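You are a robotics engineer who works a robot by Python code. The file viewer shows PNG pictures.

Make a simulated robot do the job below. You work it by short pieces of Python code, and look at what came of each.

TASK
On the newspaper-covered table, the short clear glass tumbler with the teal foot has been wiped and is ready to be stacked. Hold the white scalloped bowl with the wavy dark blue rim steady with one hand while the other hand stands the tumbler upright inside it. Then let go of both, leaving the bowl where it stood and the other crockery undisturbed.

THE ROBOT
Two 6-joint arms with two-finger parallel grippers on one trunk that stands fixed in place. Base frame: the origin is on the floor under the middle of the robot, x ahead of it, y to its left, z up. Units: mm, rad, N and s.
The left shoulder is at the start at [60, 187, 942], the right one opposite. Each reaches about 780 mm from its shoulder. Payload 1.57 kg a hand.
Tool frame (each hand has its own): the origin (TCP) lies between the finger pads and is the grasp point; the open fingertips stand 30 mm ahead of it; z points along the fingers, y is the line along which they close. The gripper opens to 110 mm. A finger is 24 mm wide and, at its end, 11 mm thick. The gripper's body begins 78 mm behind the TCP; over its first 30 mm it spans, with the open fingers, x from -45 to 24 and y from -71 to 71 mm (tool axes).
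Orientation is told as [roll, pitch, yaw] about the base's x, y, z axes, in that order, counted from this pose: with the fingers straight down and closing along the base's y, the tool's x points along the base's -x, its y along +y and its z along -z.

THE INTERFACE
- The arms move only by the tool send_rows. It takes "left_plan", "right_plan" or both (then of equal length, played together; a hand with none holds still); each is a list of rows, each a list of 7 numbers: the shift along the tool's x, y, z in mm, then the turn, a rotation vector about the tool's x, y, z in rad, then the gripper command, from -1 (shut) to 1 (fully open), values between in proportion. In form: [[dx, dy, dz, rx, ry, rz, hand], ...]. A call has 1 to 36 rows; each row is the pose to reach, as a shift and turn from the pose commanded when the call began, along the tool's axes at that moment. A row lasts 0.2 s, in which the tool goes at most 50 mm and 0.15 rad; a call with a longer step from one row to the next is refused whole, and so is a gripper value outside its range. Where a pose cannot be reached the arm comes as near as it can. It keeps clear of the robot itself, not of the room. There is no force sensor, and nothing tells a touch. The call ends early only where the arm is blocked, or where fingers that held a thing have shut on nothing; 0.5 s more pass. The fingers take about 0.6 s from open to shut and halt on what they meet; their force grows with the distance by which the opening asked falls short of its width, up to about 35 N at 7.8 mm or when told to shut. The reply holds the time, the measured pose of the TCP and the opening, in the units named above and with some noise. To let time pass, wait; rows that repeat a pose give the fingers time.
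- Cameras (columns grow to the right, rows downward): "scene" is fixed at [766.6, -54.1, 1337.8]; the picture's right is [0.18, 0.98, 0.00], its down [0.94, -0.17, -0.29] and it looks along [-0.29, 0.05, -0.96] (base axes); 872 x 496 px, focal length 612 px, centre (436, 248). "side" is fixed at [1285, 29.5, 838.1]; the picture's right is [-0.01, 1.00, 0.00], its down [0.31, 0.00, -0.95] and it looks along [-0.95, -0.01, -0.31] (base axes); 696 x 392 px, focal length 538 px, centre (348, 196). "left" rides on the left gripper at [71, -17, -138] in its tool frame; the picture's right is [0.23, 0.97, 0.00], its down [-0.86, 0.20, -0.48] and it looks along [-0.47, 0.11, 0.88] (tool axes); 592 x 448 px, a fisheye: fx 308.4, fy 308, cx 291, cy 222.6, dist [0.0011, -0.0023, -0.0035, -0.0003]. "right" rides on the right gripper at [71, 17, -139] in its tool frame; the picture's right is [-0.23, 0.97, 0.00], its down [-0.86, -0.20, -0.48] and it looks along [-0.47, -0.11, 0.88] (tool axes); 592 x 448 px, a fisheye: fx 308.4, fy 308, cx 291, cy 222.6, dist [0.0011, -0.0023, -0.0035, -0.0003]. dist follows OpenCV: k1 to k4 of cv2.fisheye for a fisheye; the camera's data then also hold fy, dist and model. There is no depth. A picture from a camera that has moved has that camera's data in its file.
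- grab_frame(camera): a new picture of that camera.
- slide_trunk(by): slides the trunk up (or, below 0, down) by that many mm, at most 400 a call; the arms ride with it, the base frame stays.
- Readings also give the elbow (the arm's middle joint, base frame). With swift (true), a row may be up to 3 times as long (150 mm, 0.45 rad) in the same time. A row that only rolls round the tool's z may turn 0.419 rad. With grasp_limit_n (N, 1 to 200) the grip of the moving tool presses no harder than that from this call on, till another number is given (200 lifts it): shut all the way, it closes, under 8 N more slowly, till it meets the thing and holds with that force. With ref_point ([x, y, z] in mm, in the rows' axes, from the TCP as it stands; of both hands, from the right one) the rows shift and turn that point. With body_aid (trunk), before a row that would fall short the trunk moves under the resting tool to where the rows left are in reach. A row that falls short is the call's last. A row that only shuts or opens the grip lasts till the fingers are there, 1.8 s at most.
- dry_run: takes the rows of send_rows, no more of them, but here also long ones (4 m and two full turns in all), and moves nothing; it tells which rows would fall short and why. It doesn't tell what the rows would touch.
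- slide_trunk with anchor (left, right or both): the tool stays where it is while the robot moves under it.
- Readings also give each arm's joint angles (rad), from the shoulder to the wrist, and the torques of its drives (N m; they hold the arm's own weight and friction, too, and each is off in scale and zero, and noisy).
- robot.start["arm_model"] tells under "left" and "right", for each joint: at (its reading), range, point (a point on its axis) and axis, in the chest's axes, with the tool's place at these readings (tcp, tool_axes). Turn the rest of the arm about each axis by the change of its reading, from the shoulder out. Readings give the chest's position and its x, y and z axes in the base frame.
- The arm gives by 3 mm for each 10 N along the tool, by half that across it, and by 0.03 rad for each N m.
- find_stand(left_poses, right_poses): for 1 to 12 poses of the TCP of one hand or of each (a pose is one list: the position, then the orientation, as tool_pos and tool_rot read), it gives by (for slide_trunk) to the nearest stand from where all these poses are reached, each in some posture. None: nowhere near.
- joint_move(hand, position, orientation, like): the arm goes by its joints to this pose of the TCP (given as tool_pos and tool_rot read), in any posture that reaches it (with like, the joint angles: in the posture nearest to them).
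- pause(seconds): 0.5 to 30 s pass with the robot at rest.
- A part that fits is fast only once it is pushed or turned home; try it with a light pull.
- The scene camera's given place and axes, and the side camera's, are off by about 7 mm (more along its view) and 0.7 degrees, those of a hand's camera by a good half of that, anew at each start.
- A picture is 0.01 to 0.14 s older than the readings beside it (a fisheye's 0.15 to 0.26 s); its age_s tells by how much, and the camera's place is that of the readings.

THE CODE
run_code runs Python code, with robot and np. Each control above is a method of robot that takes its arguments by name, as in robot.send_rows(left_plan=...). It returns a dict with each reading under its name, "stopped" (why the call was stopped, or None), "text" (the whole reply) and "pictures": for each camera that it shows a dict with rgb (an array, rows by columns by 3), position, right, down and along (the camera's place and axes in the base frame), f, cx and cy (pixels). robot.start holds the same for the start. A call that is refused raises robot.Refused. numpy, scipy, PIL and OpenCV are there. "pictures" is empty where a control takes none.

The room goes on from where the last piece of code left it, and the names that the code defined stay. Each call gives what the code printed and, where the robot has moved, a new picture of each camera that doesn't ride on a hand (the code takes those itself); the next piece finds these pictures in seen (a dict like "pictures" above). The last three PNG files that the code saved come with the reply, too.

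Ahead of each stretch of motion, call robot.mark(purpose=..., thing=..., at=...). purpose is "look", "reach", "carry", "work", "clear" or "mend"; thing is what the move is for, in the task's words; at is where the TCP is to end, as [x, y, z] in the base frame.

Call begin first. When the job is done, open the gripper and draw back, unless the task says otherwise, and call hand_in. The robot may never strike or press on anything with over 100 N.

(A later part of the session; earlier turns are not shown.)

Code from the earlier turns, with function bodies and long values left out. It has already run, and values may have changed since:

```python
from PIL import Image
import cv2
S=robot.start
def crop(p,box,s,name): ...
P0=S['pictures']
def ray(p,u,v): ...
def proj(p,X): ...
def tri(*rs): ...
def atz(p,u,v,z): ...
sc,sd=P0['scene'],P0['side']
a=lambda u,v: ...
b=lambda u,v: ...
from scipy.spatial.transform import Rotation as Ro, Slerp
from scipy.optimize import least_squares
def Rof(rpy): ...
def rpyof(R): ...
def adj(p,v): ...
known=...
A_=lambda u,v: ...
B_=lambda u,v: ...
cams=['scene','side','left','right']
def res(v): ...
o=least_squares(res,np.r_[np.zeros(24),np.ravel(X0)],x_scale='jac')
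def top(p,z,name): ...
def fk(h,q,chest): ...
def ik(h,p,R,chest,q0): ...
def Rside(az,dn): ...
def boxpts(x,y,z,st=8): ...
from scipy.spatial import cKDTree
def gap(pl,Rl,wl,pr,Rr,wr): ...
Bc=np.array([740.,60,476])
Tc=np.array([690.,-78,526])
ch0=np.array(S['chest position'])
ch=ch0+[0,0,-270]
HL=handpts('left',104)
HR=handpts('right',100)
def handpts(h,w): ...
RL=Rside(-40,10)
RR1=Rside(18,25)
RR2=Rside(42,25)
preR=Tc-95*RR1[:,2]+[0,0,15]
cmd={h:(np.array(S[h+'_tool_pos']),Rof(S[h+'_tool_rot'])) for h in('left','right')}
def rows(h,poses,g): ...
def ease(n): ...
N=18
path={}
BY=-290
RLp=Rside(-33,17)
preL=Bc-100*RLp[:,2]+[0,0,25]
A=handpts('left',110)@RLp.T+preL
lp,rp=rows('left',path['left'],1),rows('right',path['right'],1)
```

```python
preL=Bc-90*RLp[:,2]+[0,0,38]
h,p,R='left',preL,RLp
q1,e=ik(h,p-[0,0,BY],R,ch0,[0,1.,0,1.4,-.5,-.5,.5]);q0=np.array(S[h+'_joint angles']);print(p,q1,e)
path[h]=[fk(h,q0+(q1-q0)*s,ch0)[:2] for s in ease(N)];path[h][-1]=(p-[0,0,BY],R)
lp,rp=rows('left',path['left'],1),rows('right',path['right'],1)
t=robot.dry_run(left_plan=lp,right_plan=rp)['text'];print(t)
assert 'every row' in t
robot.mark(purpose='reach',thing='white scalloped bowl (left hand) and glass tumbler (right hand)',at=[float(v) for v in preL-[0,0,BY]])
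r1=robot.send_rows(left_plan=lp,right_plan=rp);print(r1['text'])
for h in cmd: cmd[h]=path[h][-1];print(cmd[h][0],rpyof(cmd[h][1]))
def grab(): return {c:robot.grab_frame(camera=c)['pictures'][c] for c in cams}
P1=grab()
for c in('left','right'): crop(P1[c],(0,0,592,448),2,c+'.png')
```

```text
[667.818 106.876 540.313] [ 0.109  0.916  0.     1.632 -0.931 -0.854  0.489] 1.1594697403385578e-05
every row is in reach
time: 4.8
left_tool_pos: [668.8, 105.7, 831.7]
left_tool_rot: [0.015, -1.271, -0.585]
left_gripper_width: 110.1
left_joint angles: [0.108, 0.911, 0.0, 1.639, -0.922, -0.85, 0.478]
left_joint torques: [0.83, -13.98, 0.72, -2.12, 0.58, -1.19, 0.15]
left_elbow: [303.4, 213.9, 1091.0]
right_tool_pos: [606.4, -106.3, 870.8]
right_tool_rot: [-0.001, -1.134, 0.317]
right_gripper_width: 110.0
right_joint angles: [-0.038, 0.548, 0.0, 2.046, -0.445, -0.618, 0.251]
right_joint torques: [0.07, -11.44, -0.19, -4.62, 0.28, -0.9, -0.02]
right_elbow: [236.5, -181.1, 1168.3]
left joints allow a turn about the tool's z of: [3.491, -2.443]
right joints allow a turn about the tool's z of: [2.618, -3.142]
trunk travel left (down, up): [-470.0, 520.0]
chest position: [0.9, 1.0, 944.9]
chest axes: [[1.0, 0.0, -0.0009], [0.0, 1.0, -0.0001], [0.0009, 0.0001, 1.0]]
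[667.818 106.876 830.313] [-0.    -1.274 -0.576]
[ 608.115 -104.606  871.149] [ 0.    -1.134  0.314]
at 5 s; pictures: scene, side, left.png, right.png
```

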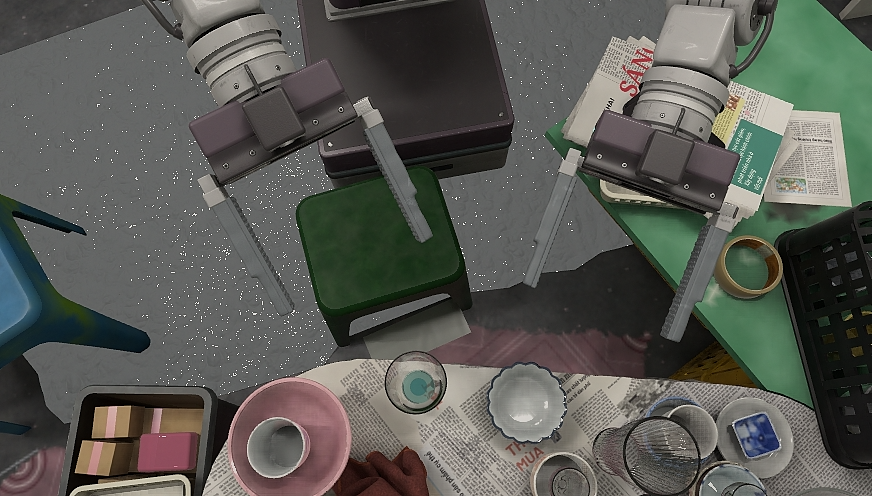

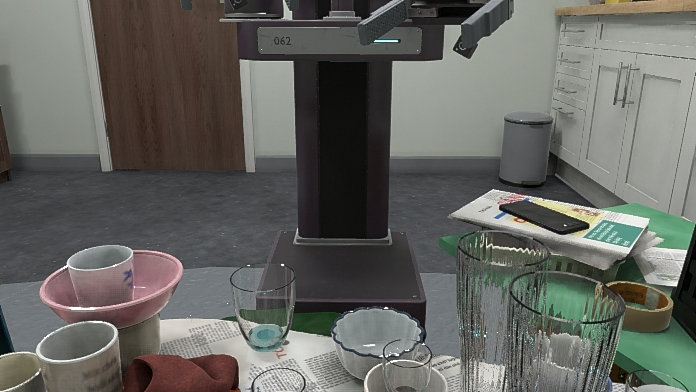

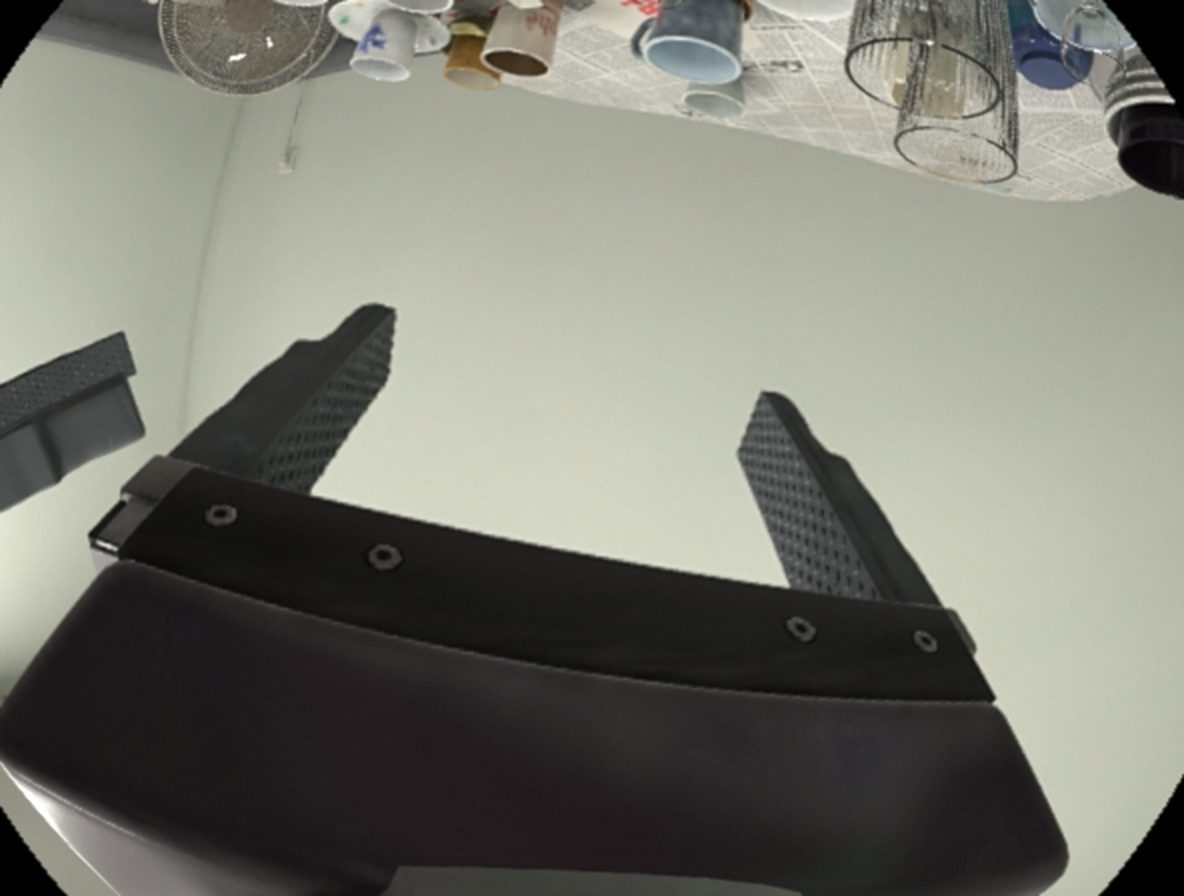

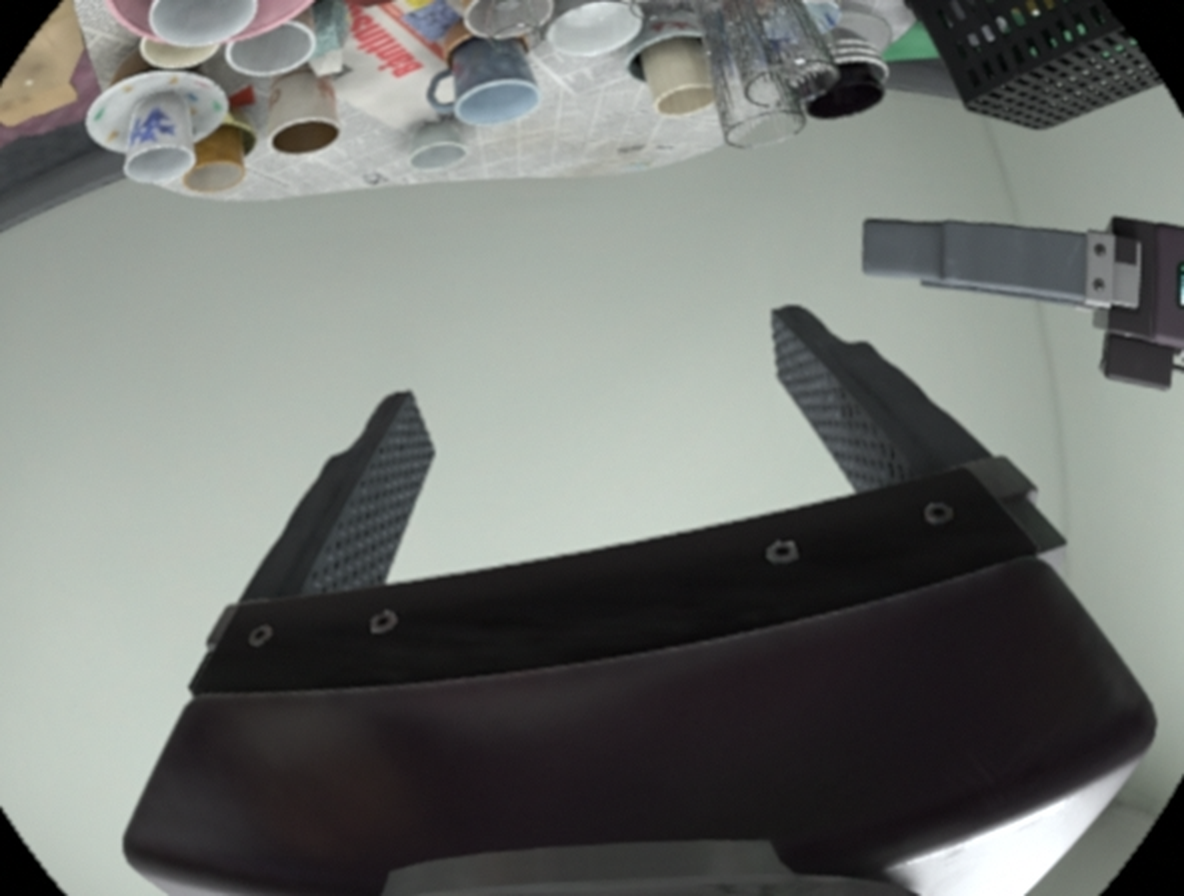

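```python
def still(n=8):
    # averaged pictures and camera places while the robot stands
    out={}
    for c in cams:
        L=[robot.grab_frame(camera=c) for _ in range(n)];ps=[l['pictures'][c] for l in L]
        p=dict(ps[-1]);p['rgb']=np.mean([x['rgb'] for x in ps],0).round().astype('u1')
        for k in('position','right','down','along'): p[k]=np.mean([x[k] for x in ps],0)
        p['sd']=np.std([x['position'] for x in ps],0);out[c]=p
    return out
g=robot.grab_frame(camera='left');print(g.keys(),g['text'],g['pictures']['left']['position'],P1['left']['position'])
robot.mark(purpose='reach',thing='white scalloped bowl (left hand) and glass tumbler (right hand)',at=[float(v) for v in preL])
r2=robot.slide_trunk(by=BY);print(r2['text'])
cmd1=dict(cmd)
for h in cmd: cmd[h]=(cmd[h][0]+[0,0,BY],cmd[h][1]);print(cmd[h][0],rpyof(cmd[h][1]))
cmd2=dict(cmd)
P2=grab()
for c in('left','right'): crop(P2[c],(0,0,592,448),2,c+'.png')
```

```text
dict_keys(['stopped', 'text', 'taken', 'pictures']) taken [530.3 175.7 803.5] [530.3 175.7 803.5]
time: 8.9
left_tool_pos: [668.5, 105.9, 541.3]
left_tool_rot: [0.015, -1.272, -0.583]
left_gripper_width: 110.1
left_joint angles: [0.108, 0.909, 0.0, 1.641, -0.923, -0.85, 0.48]
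left_joint torques: [0.84, -13.73, 0.74, -2.14, 0.65, -1.25, 0.09]
left_elbow: [303.4, 212.6, 799.8]
right_tool_pos: [607.1, -105.6, 581.6]
right_tool_rot: [-0.001, -1.134, 0.316]
right_gripper_width: 110.0
right_joint angles: [-0.04, 0.546, 0.0, 2.04, -0.445, -0.614, 0.253]
right_joint torques: [0.41, -10.93, -0.33, -4.12, 0.31, -1.04, -0.1]
right_elbow: [237.0, -178.4, 877.8]
trunk travel left (down, up): [-180.0, 810.0]
chest position: [-0.1, 0.4, 653.8]
chest axes: [[1.0, 0.0, -0.0009], [0.0, 1.0, -0.0001], [0.0009, 0.0001, 1.0]]
[667.818 106.876 540.313] [-0.    -1.274 -0.576]
[ 608.115 -104.606  581.149] [ 0.    -1.134  0.314]
at 9 s; pictures: scene, side, left.png, right.png
```

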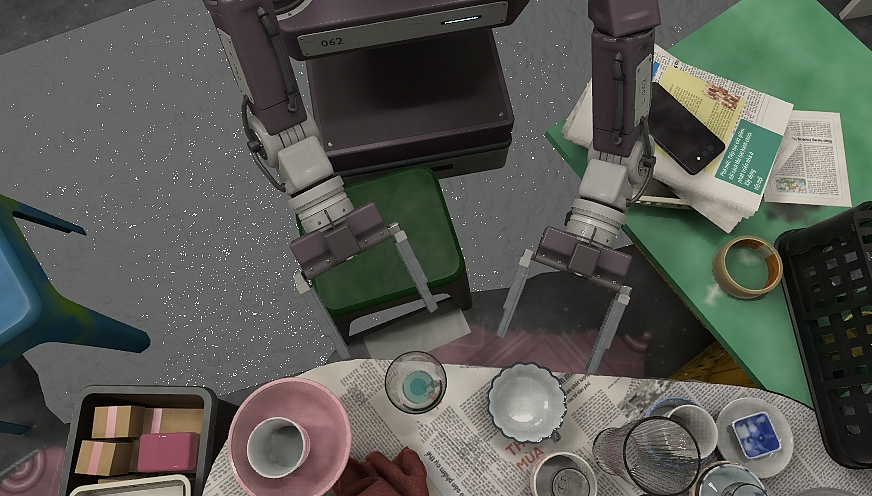

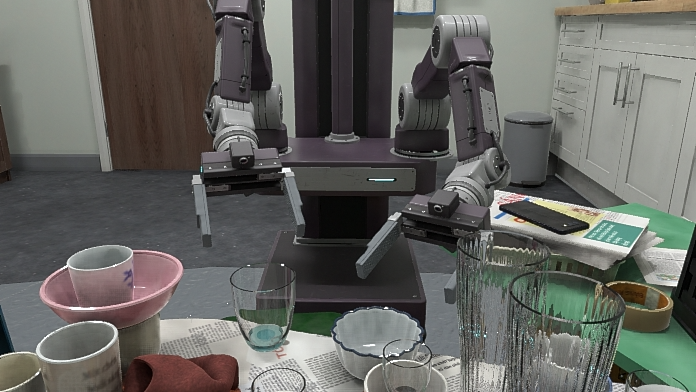

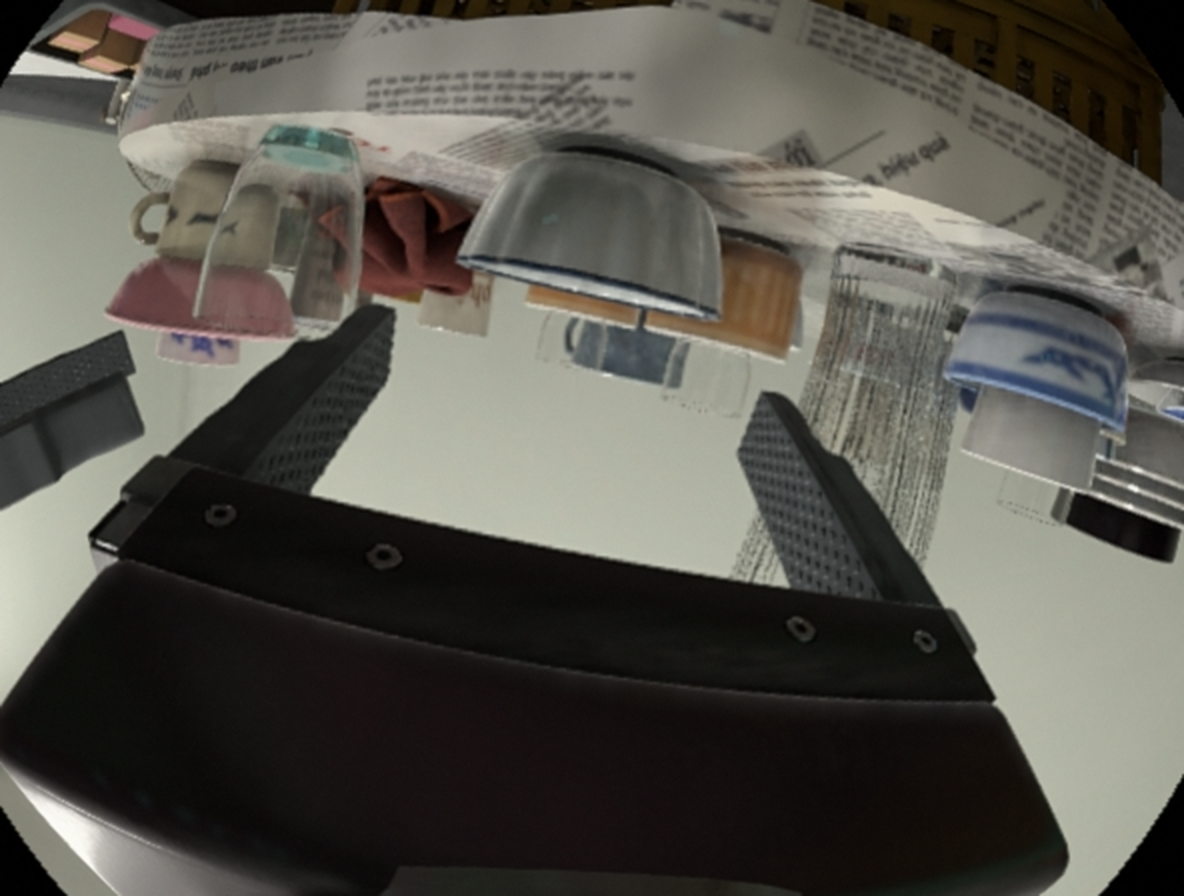

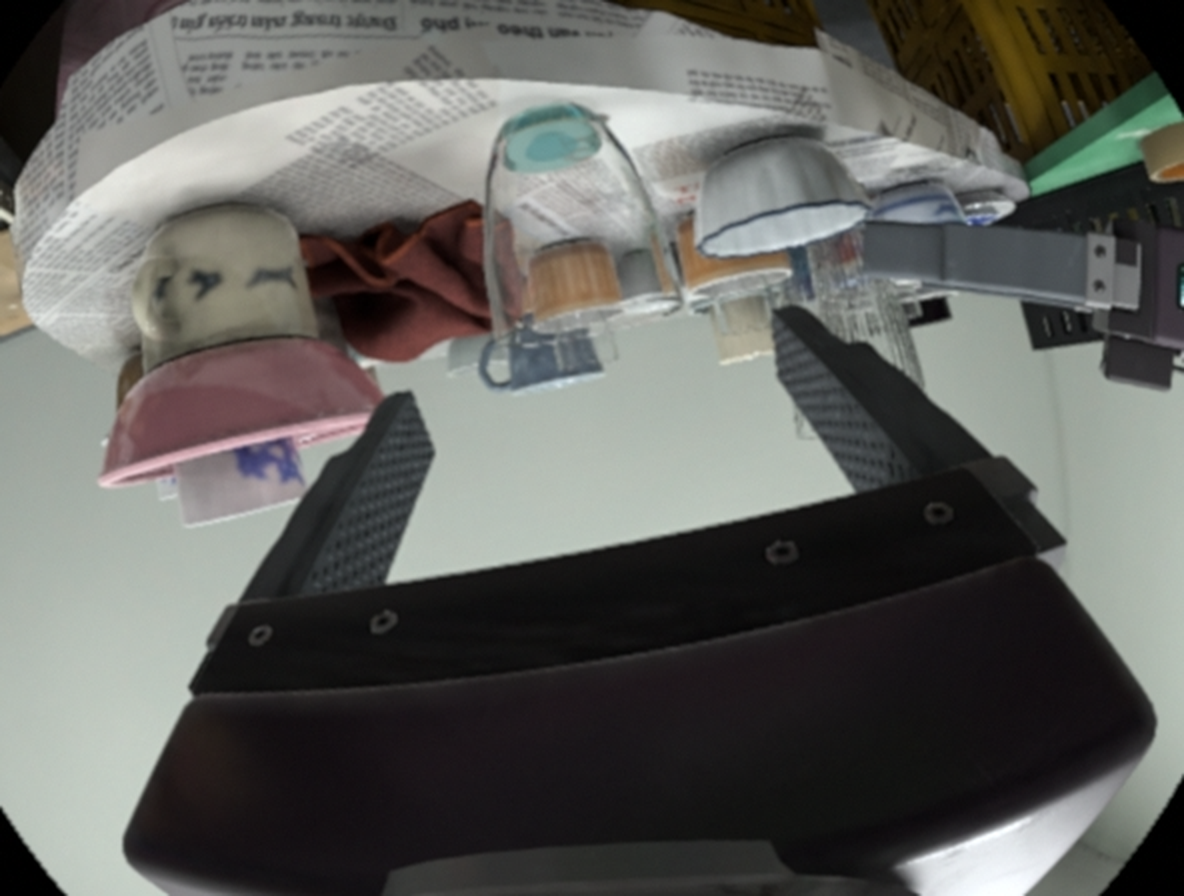

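```python
def circ(c,r,n=72):
    a=np.linspace(0,2*np.pi,n,endpoint=False);return np.array(c)+np.c_[r*np.cos(a),r*np.sin(a),0*a]
def meas(r,h): return np.array(r[h+'_tool_pos']),Rof(r[h+'_tool_rot']),r[h+'_gripper_width']
def tipc(r,h):
    p,R,w=meas(r,h);return np.array([p+R@[x,s*w/2,30] for s in(-1,1) for x in(-12,12)])
def over(p,box,s,name,pts=()):
    im=Image.fromarray(p['rgb']).crop(box);im=np.array(im.resize((int(im.width*s),int(im.height*s)),Image.LANCZOS))
    for X in pts:
        for u,v in proj(p,X): cv2.circle(im,(int(round((u-box[0])*s)),int(round((v-box[1])*s))),2,(255,0,0),-1)
    Image.fromarray(im).save(name)
pts=[circ([740,60,498.6],53,24),circ([690,-78,540.7],39.3,24),circ([690,-78,452],20,12),tipc(r2,'left'),tipc(r2,'right')]
over(P2['left'],(40,40,420,240),4,'a.png',pts);over(P2['right'],(180,30,480,240),4,'b.png',pts);over(P2['scene'],(320,280,640,460),4.5,'c.png',pts)
```

```text
at 9 s; pictures: a.png, b.png, c.png
```

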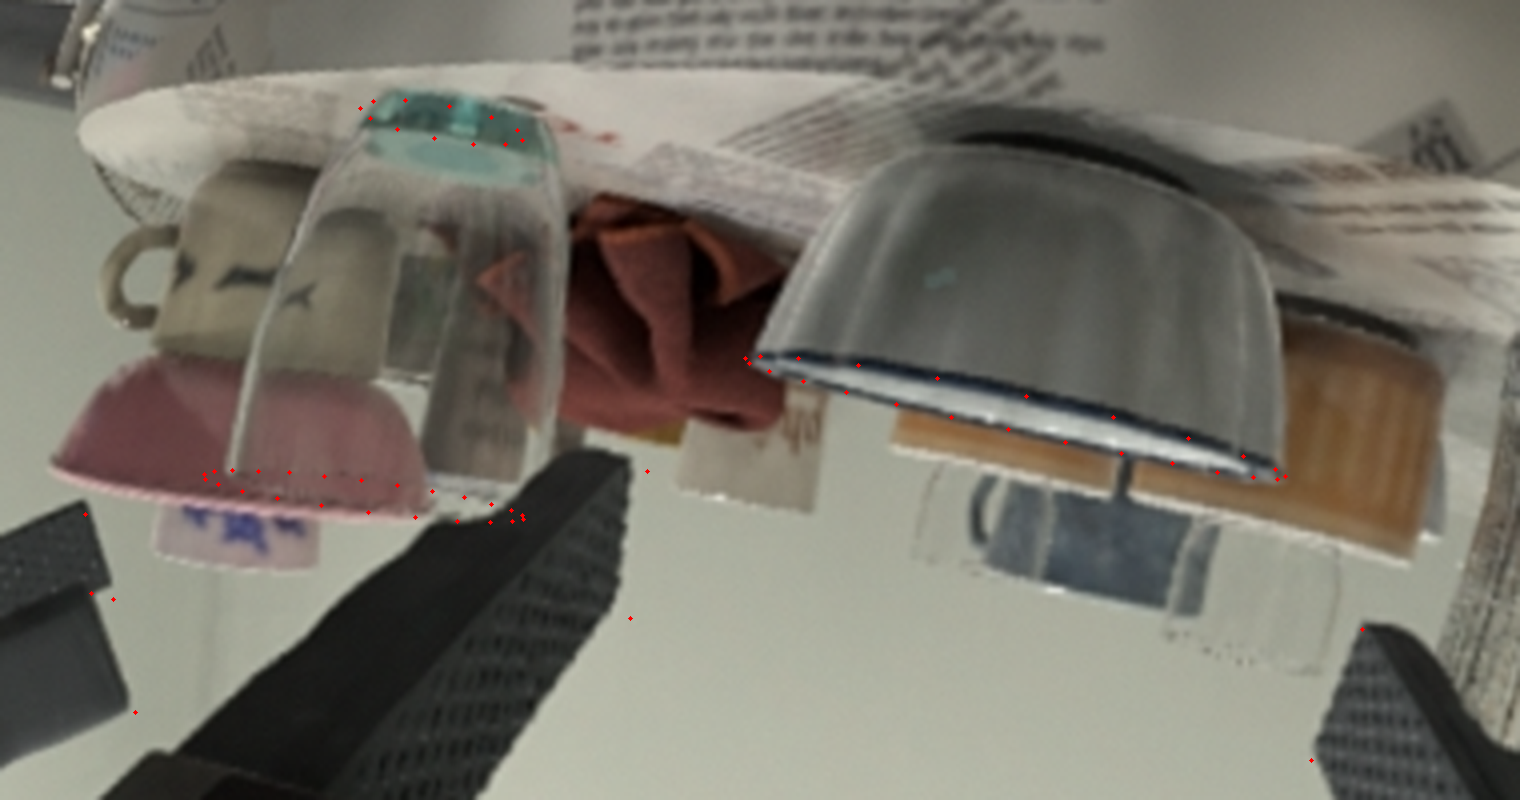

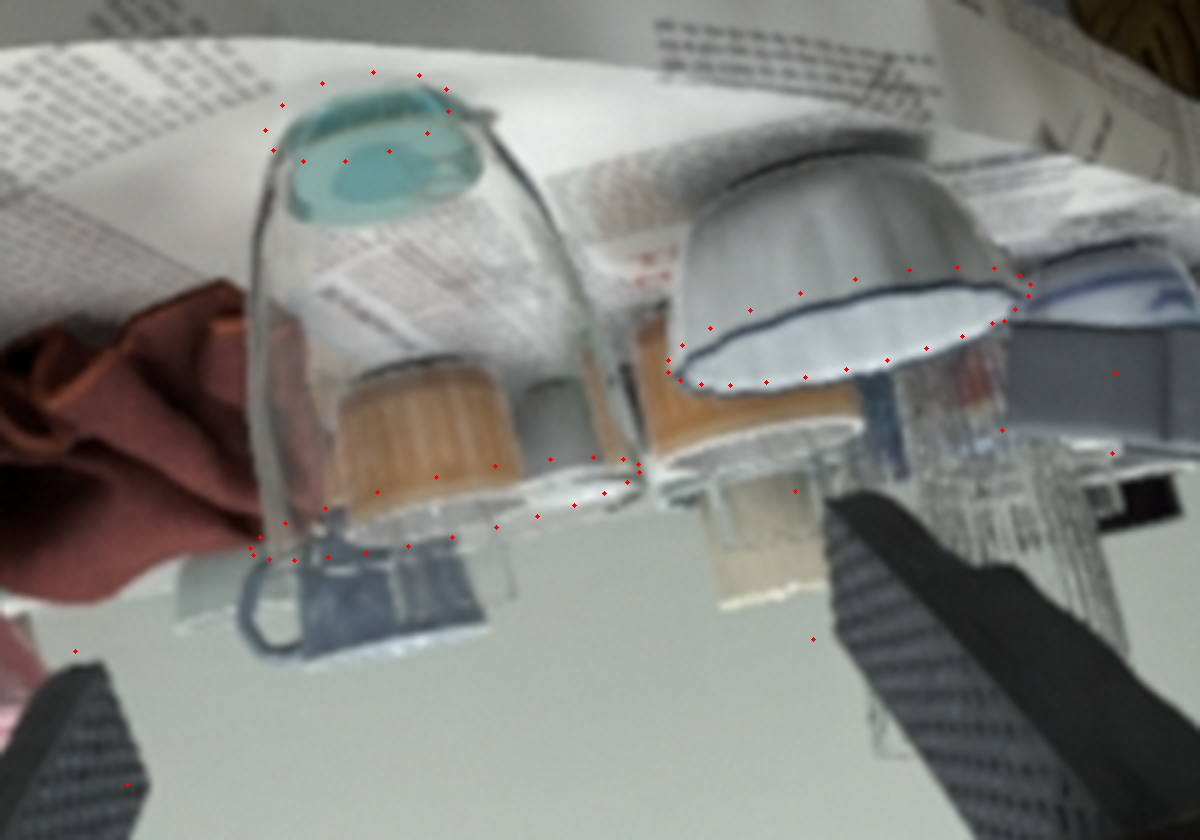

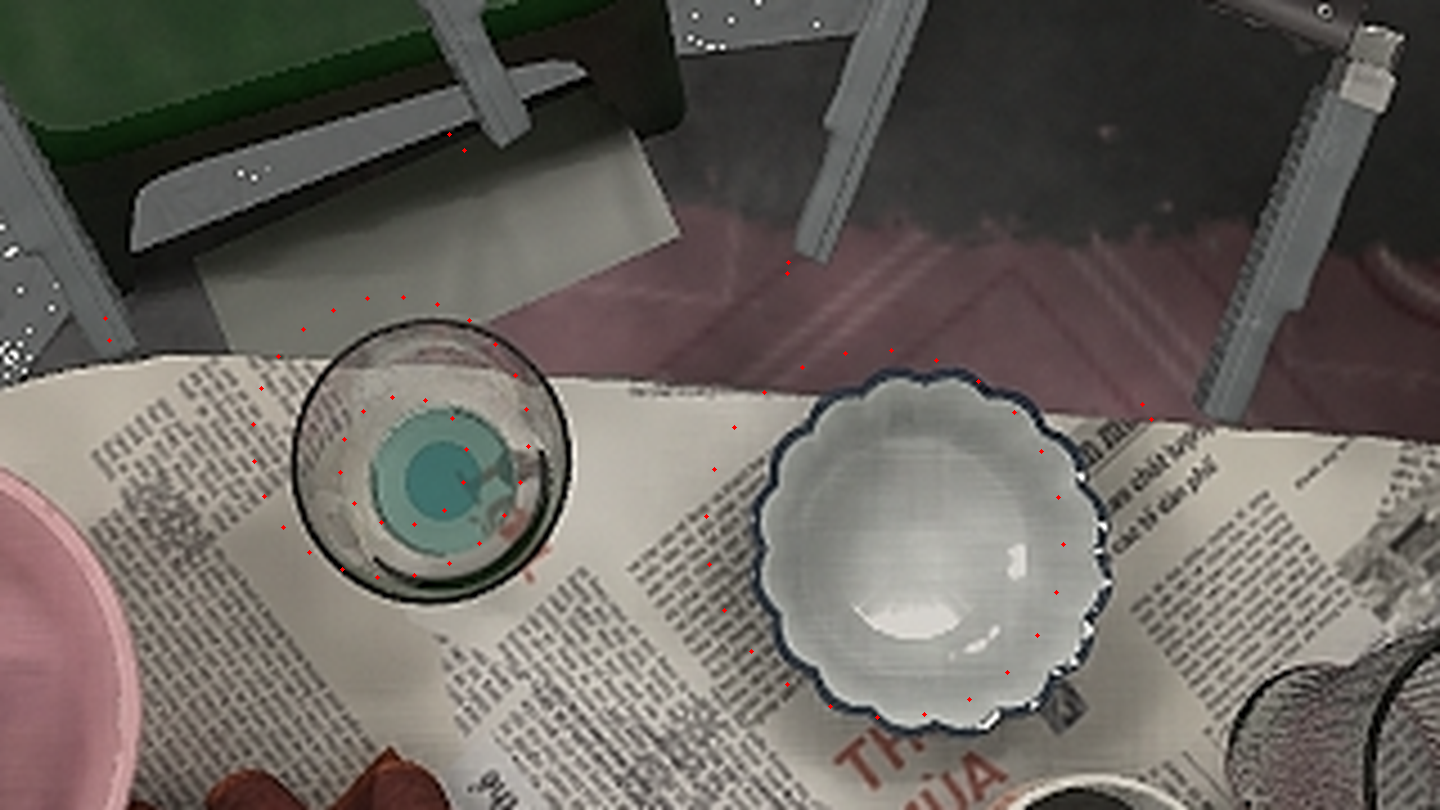

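```python
Lz=lambda u,v:(40+u/4,40+v/4);Rz=lambda u,v:(180+u/4,30+v/4);Sz=lambda u,v:(320+u/4.5,280+v/4.5)
# (camera, hand, tool point, pixel, sigma)
K2=[('left','left',(12,-55,30),Lz(628,458),.6),('left','left',(-12,-55,30),Lz(618,598),1),('left','left',(12,55,30),Lz(1364,624),.6),('left','left',(-12,55,30),Lz(1314,748),.6),
('left','right',(-12,65,30),Lz(130,706),1.5),('left','right',(12,-55,30),Lz(85,501),1),('left','right',(-12,-55,30),Lz(111,585),1),
('right','right',(12,-55,30),Rz(103,662),.6),('right','right',(-12,-55,30),Rz(150,785),.6),('right','right',(12,55,30),Rz(823,502),.6),('right','right',(-12,55,30),Rz(836,632),1),
('right','left',(12,-65,30),Rz(1008,321),1.5),('right','left',(-12,-65,30),Rz(1010,430),1.5),
('scene','right',(-8,60.5,30),Sz(517,137),1),('scene','right',(-8,-60.5,30),Sz(122,352),1.5),('scene','left',(-8,-60.5,30),Sz(811,256),1),('scene','left',(-8,60.5,30),Sz(1222,416),1),
('side','right',(0,-60.5,30),(207,241),1.5),('side','right',(0,60.5,30),(301,231),1.5),('side','left',(0,-60.5,30),(361,271),1.5)]
rimB={'left':[Lz(*p) for p in[(850,357),(950,372),(1050,393),(1150,421),(1230,451),(850,393),(950,418),(1050,441),(1150,462),(1230,475),(753,358),(1280,478)]],
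'right':[Rz(*p) for p in[(681,378),(1026,297),(750,332),(850,297),(950,284),(750,393),(850,377),(950,345)]],
'scene':[Sz(*p) for p in[(758,545),(1107,555),(930,374),(935,730),(812,420),(1056,678),(1052,420),(810,680)]],
'side':[B_(*p) for p in[(594,455),(1004,465),(795,348),(800,570)]]}
rimT={'scene':[Sz(*p) for p in[(294,461),(570,461),(432,320),(432,602)]],'side':[B_(*p) for p in[(137,222),(429,205),(270,276),(290,150)]],'right':[Rz(270,562),Rz(646,482)],'left':[Lz(229,478)]}
foot={'left':Lz(455,158),'right':Rz(383,170),'scene':Sz(444,481),'side':B_(296,470)}
def camat(p,v,h,r,e=np.zeros(6)):
    t,R,_=meas(r,h);q=adj(p,np.r_[R@v[:3],R@v[3:]])
    E=Ro.from_rotvec(e[3:]).as_matrix();q['position']=t+e[:3]+E@(q['position']-t)
    for k in('right','down','along'): q[k]=E@q[k]
    return q
def cdist(p,c,r,uv):
    U=proj(p,circ(c,r,360));A=U;D=np.roll(U,-1,0)-U;uv=np.array(uv)
    t=np.clip(((uv-A)*D).sum(1)/(D*D).sum(1),0,1);d=np.linalg.norm(A+t[:,None]*D-uv,axis=1);i=d.argmin()
    return d[i]*np.sign(D[i,0]*(uv-A[i])[1]-D[i,1]*(uv-A[i])[0])
def unpack(v):
    e={'left':v[24:30],'right':v[30:36]}
    return {'scene':adj(sc,v[:6]),'side':adj(sd,v[6:12]),'left':camat(P2['left'],v[12:18],'left',r2,e['left']),'right':camat(P2['right'],v[18:24],'right',r2,e['right'])},e
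def res2(v):
    C,e=unpack(v);r=[]
    for i in range(4):
        k=1 if i<2 else .55;r+=list(v[6*i:6*i+3]/(6*k))+list(v[6*i+3:6*i+6]/(.009*k))
    for h in e: r+=list(e[h][:3]/.6)+list(e[h][3:]/.002)
    for c,X,uv in known: r+=list((proj(C[c],X)[0]-uv)/1.2)
    for c,h,x,uv,s in K2:
        t,R,_=meas(r2,h);x=np.array(x,float);x[0]*=v[45];r+=list((proj(C[c],t+e[h][:3]+Ro.from_rotvec(e[h][3:]).apply(R@x))[0]-uv)/s)
    for c in rimB: r+=[cdist(C[c],v[36:39],v[39],uv)/.8 for uv in rimB[c]]
    for c in rimT: r+=[cdist(C[c],v[40:43],v[43],uv)/.8 for uv in rimT[c]]
    for c in foot: r+=list((proj(C[c],[v[40],v[41],v[44]])[0]-foot[c])/.8)
    return np.array(r+[(v[45]-1)/.05])
o2=least_squares(res2,np.r_[o.x[:12],np.zeros(24),740,60,499,52,690,-78,541,39,460,1],x_scale='jac');v2=o2.x
print(v2[:36].reshape(6,6),v2[36:],o2.cost,len(o2.fun),np.abs(o2.fun).max())
print(np.sqrt(np.diag(np.linalg.inv(o2.jac.T@o2.jac)))[36:])
C2,_=unpack(v2)
def prof(p,c,uv):
    o_,d=ray(p,*uv);t=((np.array(c[:2])-o_[:2])@d[:2])/(d[:2]@d[:2]);X=o_+t*d;return round(np.linalg.norm(X[:2]-c[:2]),1),round(X[2],1)
for uv in[(757,345),(778,295),(805,245),(845,192),(885,160),(1284,440),(1283,380),(1277,310),(1255,245),(1220,208)]: print('bowl',*prof(C2['left'],v2[36:39],Lz(*uv)))
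for uv in[(262,540),(250,440),(246,350),(252,250),(275,160),(640,450),(612,360),(580,270),(540,185),(490,120)]: print('tumbler',*prof(C2['right'],v2[40:43],Rz(*uv)))
print('table spot',tri(ray(C2['left'],*Lz(522,103)),ray(C2['right'],*Rz(482,116)),ray(C2['side'],*B_(388,507))))
```

```text
[[-7.129 -0.43   0.024 -0.015 -0.004 -0.009]
 [-1.238  0.536 -0.283  0.003  0.004  0.002]
 [-4.62   3.696  2.895  0.011  0.008 -0.002]
 [ 1.816 -3.704  0.188 -0.    -0.001  0.003]
 [-1.073  0.467  0.442 -0.     0.002 -0.002]
 [-0.154 -0.072  0.009  0.    -0.     0.   ]] [744.292  59.255 500.098  51.616 695.263 -78.251 542.385  38.943 461.654   0.924] 50.65968066940003 142 2.4731408836914666
[0.787 0.655 0.533 0.27  0.735 0.594 0.638 0.355 0.736 0.012]
bowl 52.3 497.9
bowl 50.6 487.7
bowl 47.8 477.0
bowl 42.8 464.9
bowl 36.8 456.6
bowl 50.5 493.5
bowl 47.9 482.2
bowl 43.9 468.9
bowl 37.1 456.8
bowl 28.9 450.7
tumbler 39.6 536.7
tumbler 38.0 515.9
tumbler 35.2 496.7
tumbler 30.0 474.5
tumbler 21.4 453.9
tumbler 38.7 535.1
tumbler 37.5 515.7
tumbler 35.6 495.2
tumbler 32.1 474.3
tumbler 25.4 456.1
table spot (array([694.914, -53.05 , 450.189]), [np.float64(0.4), np.float64(0.3), np.float64(0.4)])
at 9 s; pictures: none, as the robot has not moved
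```

```python
Bc=np.array([744.3,59.3,475]);Tc=np.array([695.3,-78.3,527])
ch=ch0+[0,0,BY]
sm=lambda x:(lambda t:t*t*(3-2*t))(np.clip(x,0,1))
def Lpose(s):
    R=Rside(-33-7*s,17-7*s);p=Bc-(90-75*s)*R[:,2]
    return p+(cmd2['left'][0]-(Bc-90*RLp[:,2]))*(1-np.clip(s/.6,0,1))**2,R
def Rpose(s):
    p=Tc-(95-88*s)*RR1[:,2]
    return p+(cmd2['right'][0]-(Tc-95*RR1[:,2]))*(1-np.clip(s/.6,0,1))**2,RR1
def bowlgap(A):
    prof_=np.array([[29,450],[37,457],[43.5,466],[48,478],[50.5,488],[53,499],[53,501],[50,501]])
    t=np.linspace(0,len(prof_)-1,200);Q=np.c_[np.interp(t,range(len(prof_)),prof_[:,0]),np.interp(t,range(len(prof_)),prof_[:,1])]
    return cKDTree(Q).query(np.c_[np.linalg.norm(A[:,:2]-Bc[:2],axis=1),A[:,2]])[0].min()
E=ease(12);pl=[Lpose(s) for s in E];pr=[Rpose(s) for s in E];ql=r2['left_joint angles']
gw=lambda w:w/55-1
for l,r in zip(pl,pr):
    ql,e=ik('left',*l,ch,ql);A=handpts('left',110)@l[1].T+l[0];B=handpts('right',98)@r[1].T+r[0]
    print(l[0].round(),round(ql[5],2),round(e,1),'bowl',round(bowlgap(A),1),'tray',round(np.linalg.norm(A-[474,242,497],axis=1).min()),'hands',round(gap(*l,110,*r,98)),'pink',round(cKDTree(B).query(circ([735,-240,560],78))[0].min()))
lp,rp=rows('left',pl,1),rows('right',pr,gw(98))
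print(robot.dry_run(left_plan=lp,right_plan=rp)['text'])
```

```text
[669. 106. 538.] -0.86 0.0 bowl 34.1 tray 43 hands 88 pink 42
[673. 105. 530.] -0.87 0.0 bowl 28.3 tray 48 hands 86 pink 39
[679. 102. 519.] -0.88 0.0 bowl 21.7 tray 52 hands 83 pink 35
[686.  99. 507.] -0.89 0.0 bowl 14.7 tray 39 hands 79 pink 31
[695.  94. 496.] -0.9 0.0 bowl 8.8 tray 28 hands 73 pink 30
[703.  90. 488.] -0.9 0.0 bowl 6.4 tray 18 hands 66 pink 30
[711.  85. 484.] -0.9 0.0 bowl 4.9 tray 12 hands 58 pink 27
[718.  80. 482.] -0.9 0.0 bowl 4.5 tray 12 hands 50 pink 25
[724.  75. 480.] -0.9 0.0 bowl 4.5 tray 18 hands 43 pink 25
[729.  72. 479.] -0.89 0.0 bowl 4.6 tray 23 hands 38 pink 25
[732.  70. 478.] -0.89 0.0 bowl 4.5 tray 27 hands 34 pink 25
[733.  69. 478.] -0.89 0.0 bowl 4.6 tray 29 hands 33 pink 25
every row is in reach
at 9 s; pictures: scene, side
```

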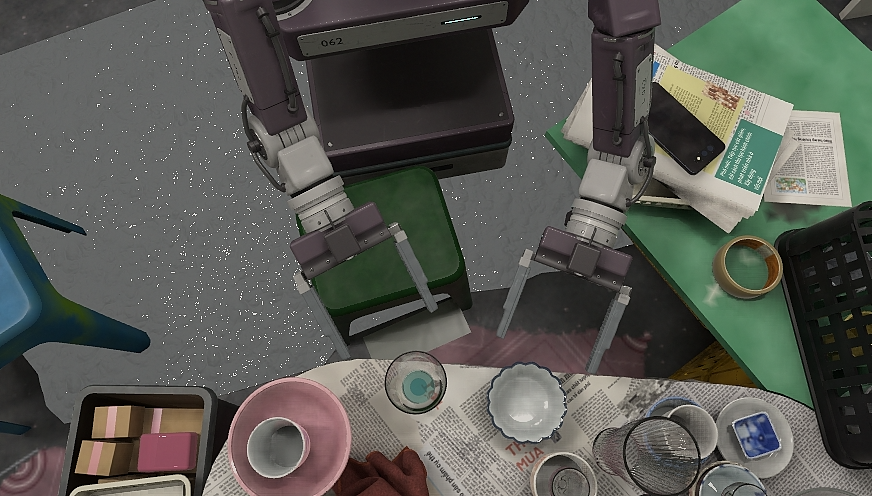

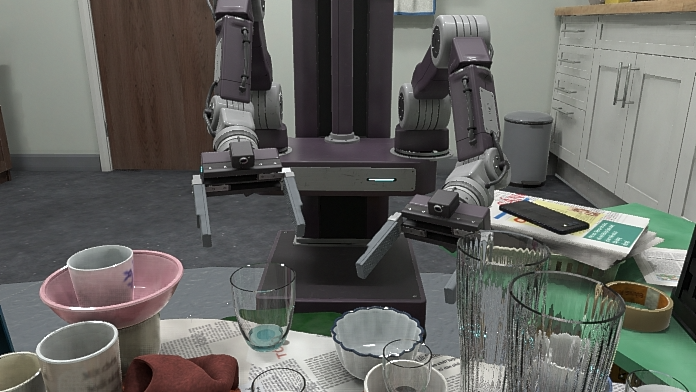

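```python
AZL,DNL=-39,11
def Lpose(s):
    R=Rside(-33+(AZL+33)*s*s,17+(DNL-17)*s**4);p=Bc-(90-75*s)*R[:,2]
    return p+(cmd2['left'][0]-(Bc-90*RLp[:,2]))*(1-np.clip(s/.6,0,1))**2,R
edge=np.vstack([np.linspace(a_,b_,20) for a_,b_ in[([476,242,498],[502,350,498]),([476,242,498],[410,250,498]),([374,201,510],[470,320,510]),([334,196,446],[790,400,446])]])
def armgap(q,h):
    J=fk(h,q,ch)[2];return cKDTree(np.vstack([np.linspace(J[3],J[5],40),np.linspace(J[5],J[6],10)])).query(edge)[0].min()
pl=[Lpose(s) for s in E];ql=r2['left_joint angles']
for l,r in zip(pl,pr):
    ql,e=ik('left',*l,ch,ql);A=handpts('left',110)@l[1].T+l[0]
    print(l[0].round(),round(ql[5],2),round(e,1),'bowl',round(bowlgap(A),1),'arm axis to tray',round(armgap(ql,'left')),'low',A[A[:,0]>690][:,2].min().round())
RL=pl[-1][1]
for az in(42,45):
    R=Rside(az,25);p=np.array([Bc[0],Bc[1],532])-7*R[:,2]
    print(az,gap(*pl[-1],98,p,R,92),ik('right',p+[0,0,65],R,ch,[0,1.2,0,1.2,-.5,-.5,.5]))
crop(P2['scene'],(540,90,700,300),4.5,'a.png');crop(P2['side'],(380,110,560,260),6,'b.png')
```

```text
[669. 106. 538.] -0.85 0.0 bowl 34.2 arm axis to tray 107 low 518.0
[673. 104. 531.] -0.85 0.0 bowl 28.5 arm axis to tray 102 low 510.0
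[679. 101. 520.] -0.85 0.0 bowl 21.8 arm axis to tray 94 low 500.0
[686.  97. 509.] -0.84 0.0 bowl 14.7 arm axis to tray 85 low 489.0
[694.  93. 499.] -0.83 0.0 bowl 8.5 arm axis to tray 78 low 479.0
[703.  88. 491.] -0.82 0.0 bowl 5.9 arm axis to tray 75 low 471.0
[711.  83. 487.] -0.82 0.0 bowl 4.6 arm axis to tray 75 low 467.0
[718.  79. 484.] -0.82 0.0 bowl 4.4 arm axis to tray 76 low 464.0
[724.  75. 481.] -0.84 0.0 bowl 4.5 arm axis to tray 75 low 462.0
[729.  71. 479.] -0.85 0.0 bowl 4.5 arm axis to tray 72 low 461.0
[732.  69. 478.] -0.86 0.0 bowl 4.5 arm axis to tray 70 low 461.0
[733.  69. 478.] -0.87 0.0 bowl 4.5 arm axis to tray 69 low 460.0
42 16.734704924155775 (array([-0.181,  1.143,  0.   ,  0.714, -1.948, -0.537,  1.748]), np.float64(0.00019767506603907261))
45 18.297662463277693 (array([-0.162,  1.201,  0.   ,  0.593, -2.012, -0.625,  1.803]), np.float64(0.00022855715445915253))
at 9 s; pictures: a.png, b.png
```

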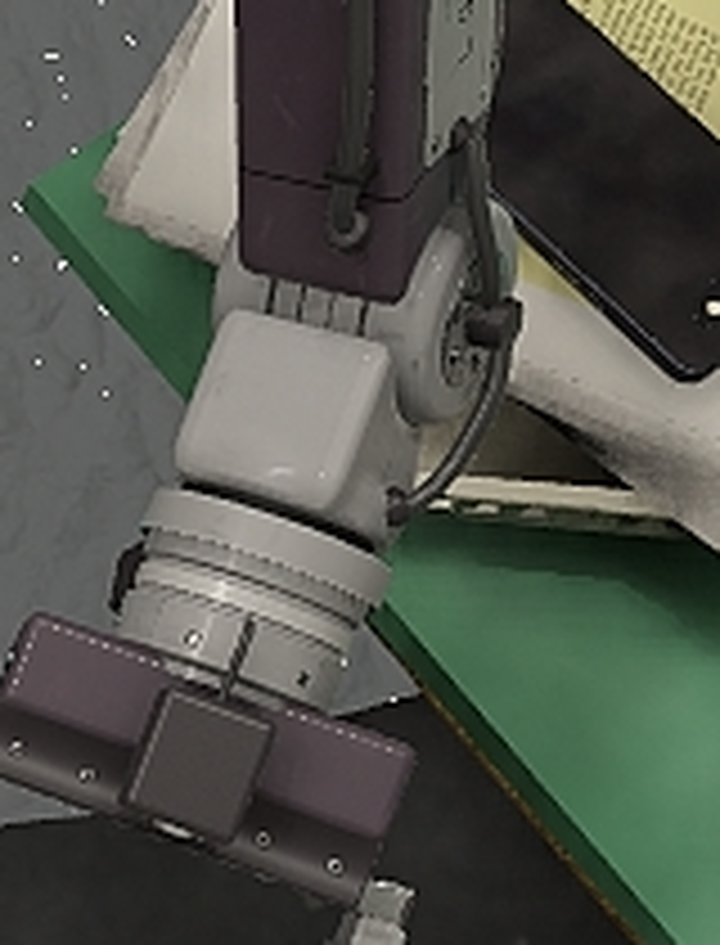

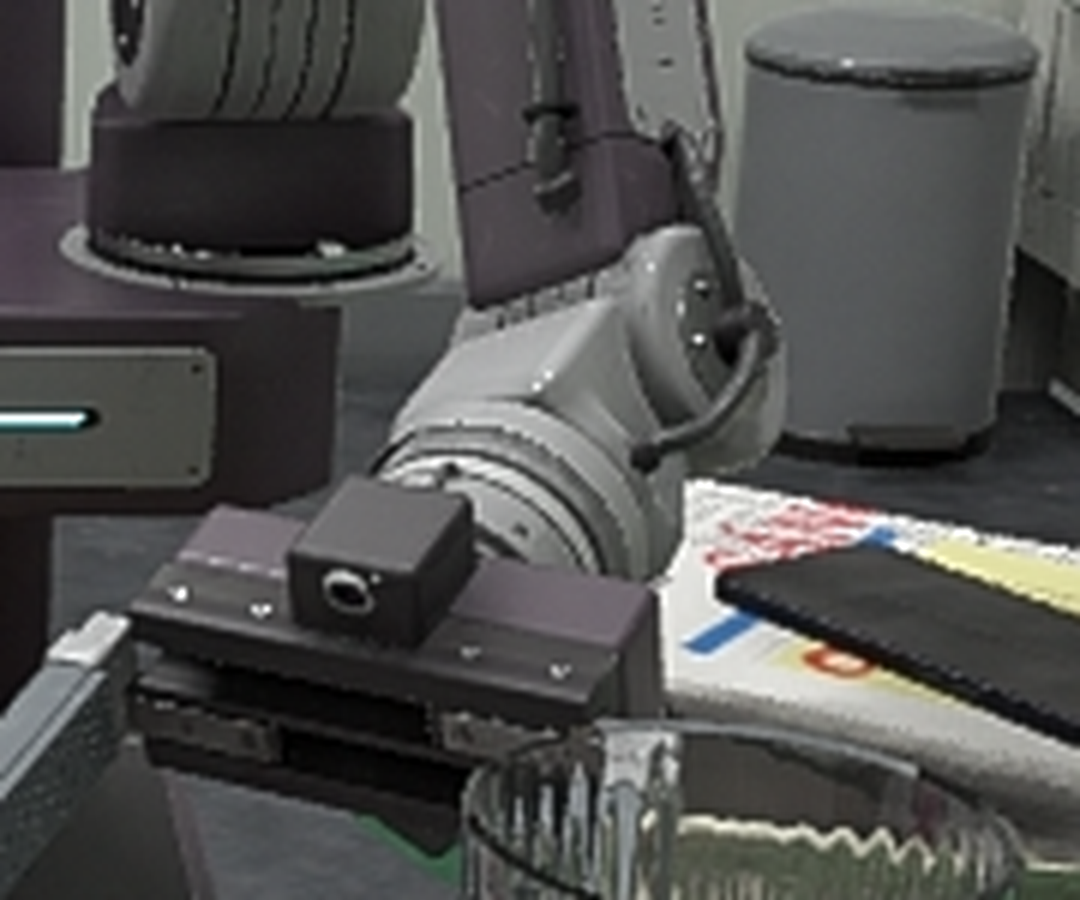

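```python
t,R,_=meas(r2,'left');J=fk('left',r2['left_joint angles'],ch)[2];print('wrist',J[5])
X,e=tri(ray(C2['scene'],540+512/4.5,90+230/4.5),ray(C2['side'],380+780/6,110+400/6));print(X,e,R.T@(X-t),np.linalg.norm(X-J[5]))
cs=dict(C2['scene'],rgb=P2['scene']['rgb']);cd=dict(C2['side'],rgb=P2['side']['rgb'])
def ring(p,c,r):
    a=np.linspace(0,6.28,40);d=c-p['position'];d/=np.linalg.norm(d);u=np.cross(d,p['down']);u/=np.linalg.norm(u);w=np.cross(d,u)
    return c+r*(np.cos(a)[:,None]*u+np.sin(a)[:,None]*w)
over(cs,(540,90,700,300),4.5,'a.png',[J[5],ring(cs,J[5],60)]);over(cd,(380,110,560,260),6,'b.png',[J[5],ring(cd,J[5],60)])
L0=camat(P0['left'],v2[12:18],'left',S);R0c=camat(P0['right'],v2[18:24],'right',S)
print('tray',tri(ray(C2['scene'],603,195),ray(L0,625/2,280/2),ray(R0c,1057/2,298/2)))
over(C2['scene'],(530,90,760,260),5,'c.png',[edge])
```

```text
wrist [471.489 232.845 612.735]
[453.899 283.771 601.571] [np.float64(3.0), np.float64(3.0)] [  23.962   34.579 -282.053] 55.021860692965674
tray (array([476.74 , 239.663, 491.274]), [np.float64(0.8), np.float64(1.9), np.float64(1.3)])
at 9 s; pictures: a.png, b.png, c.png
```

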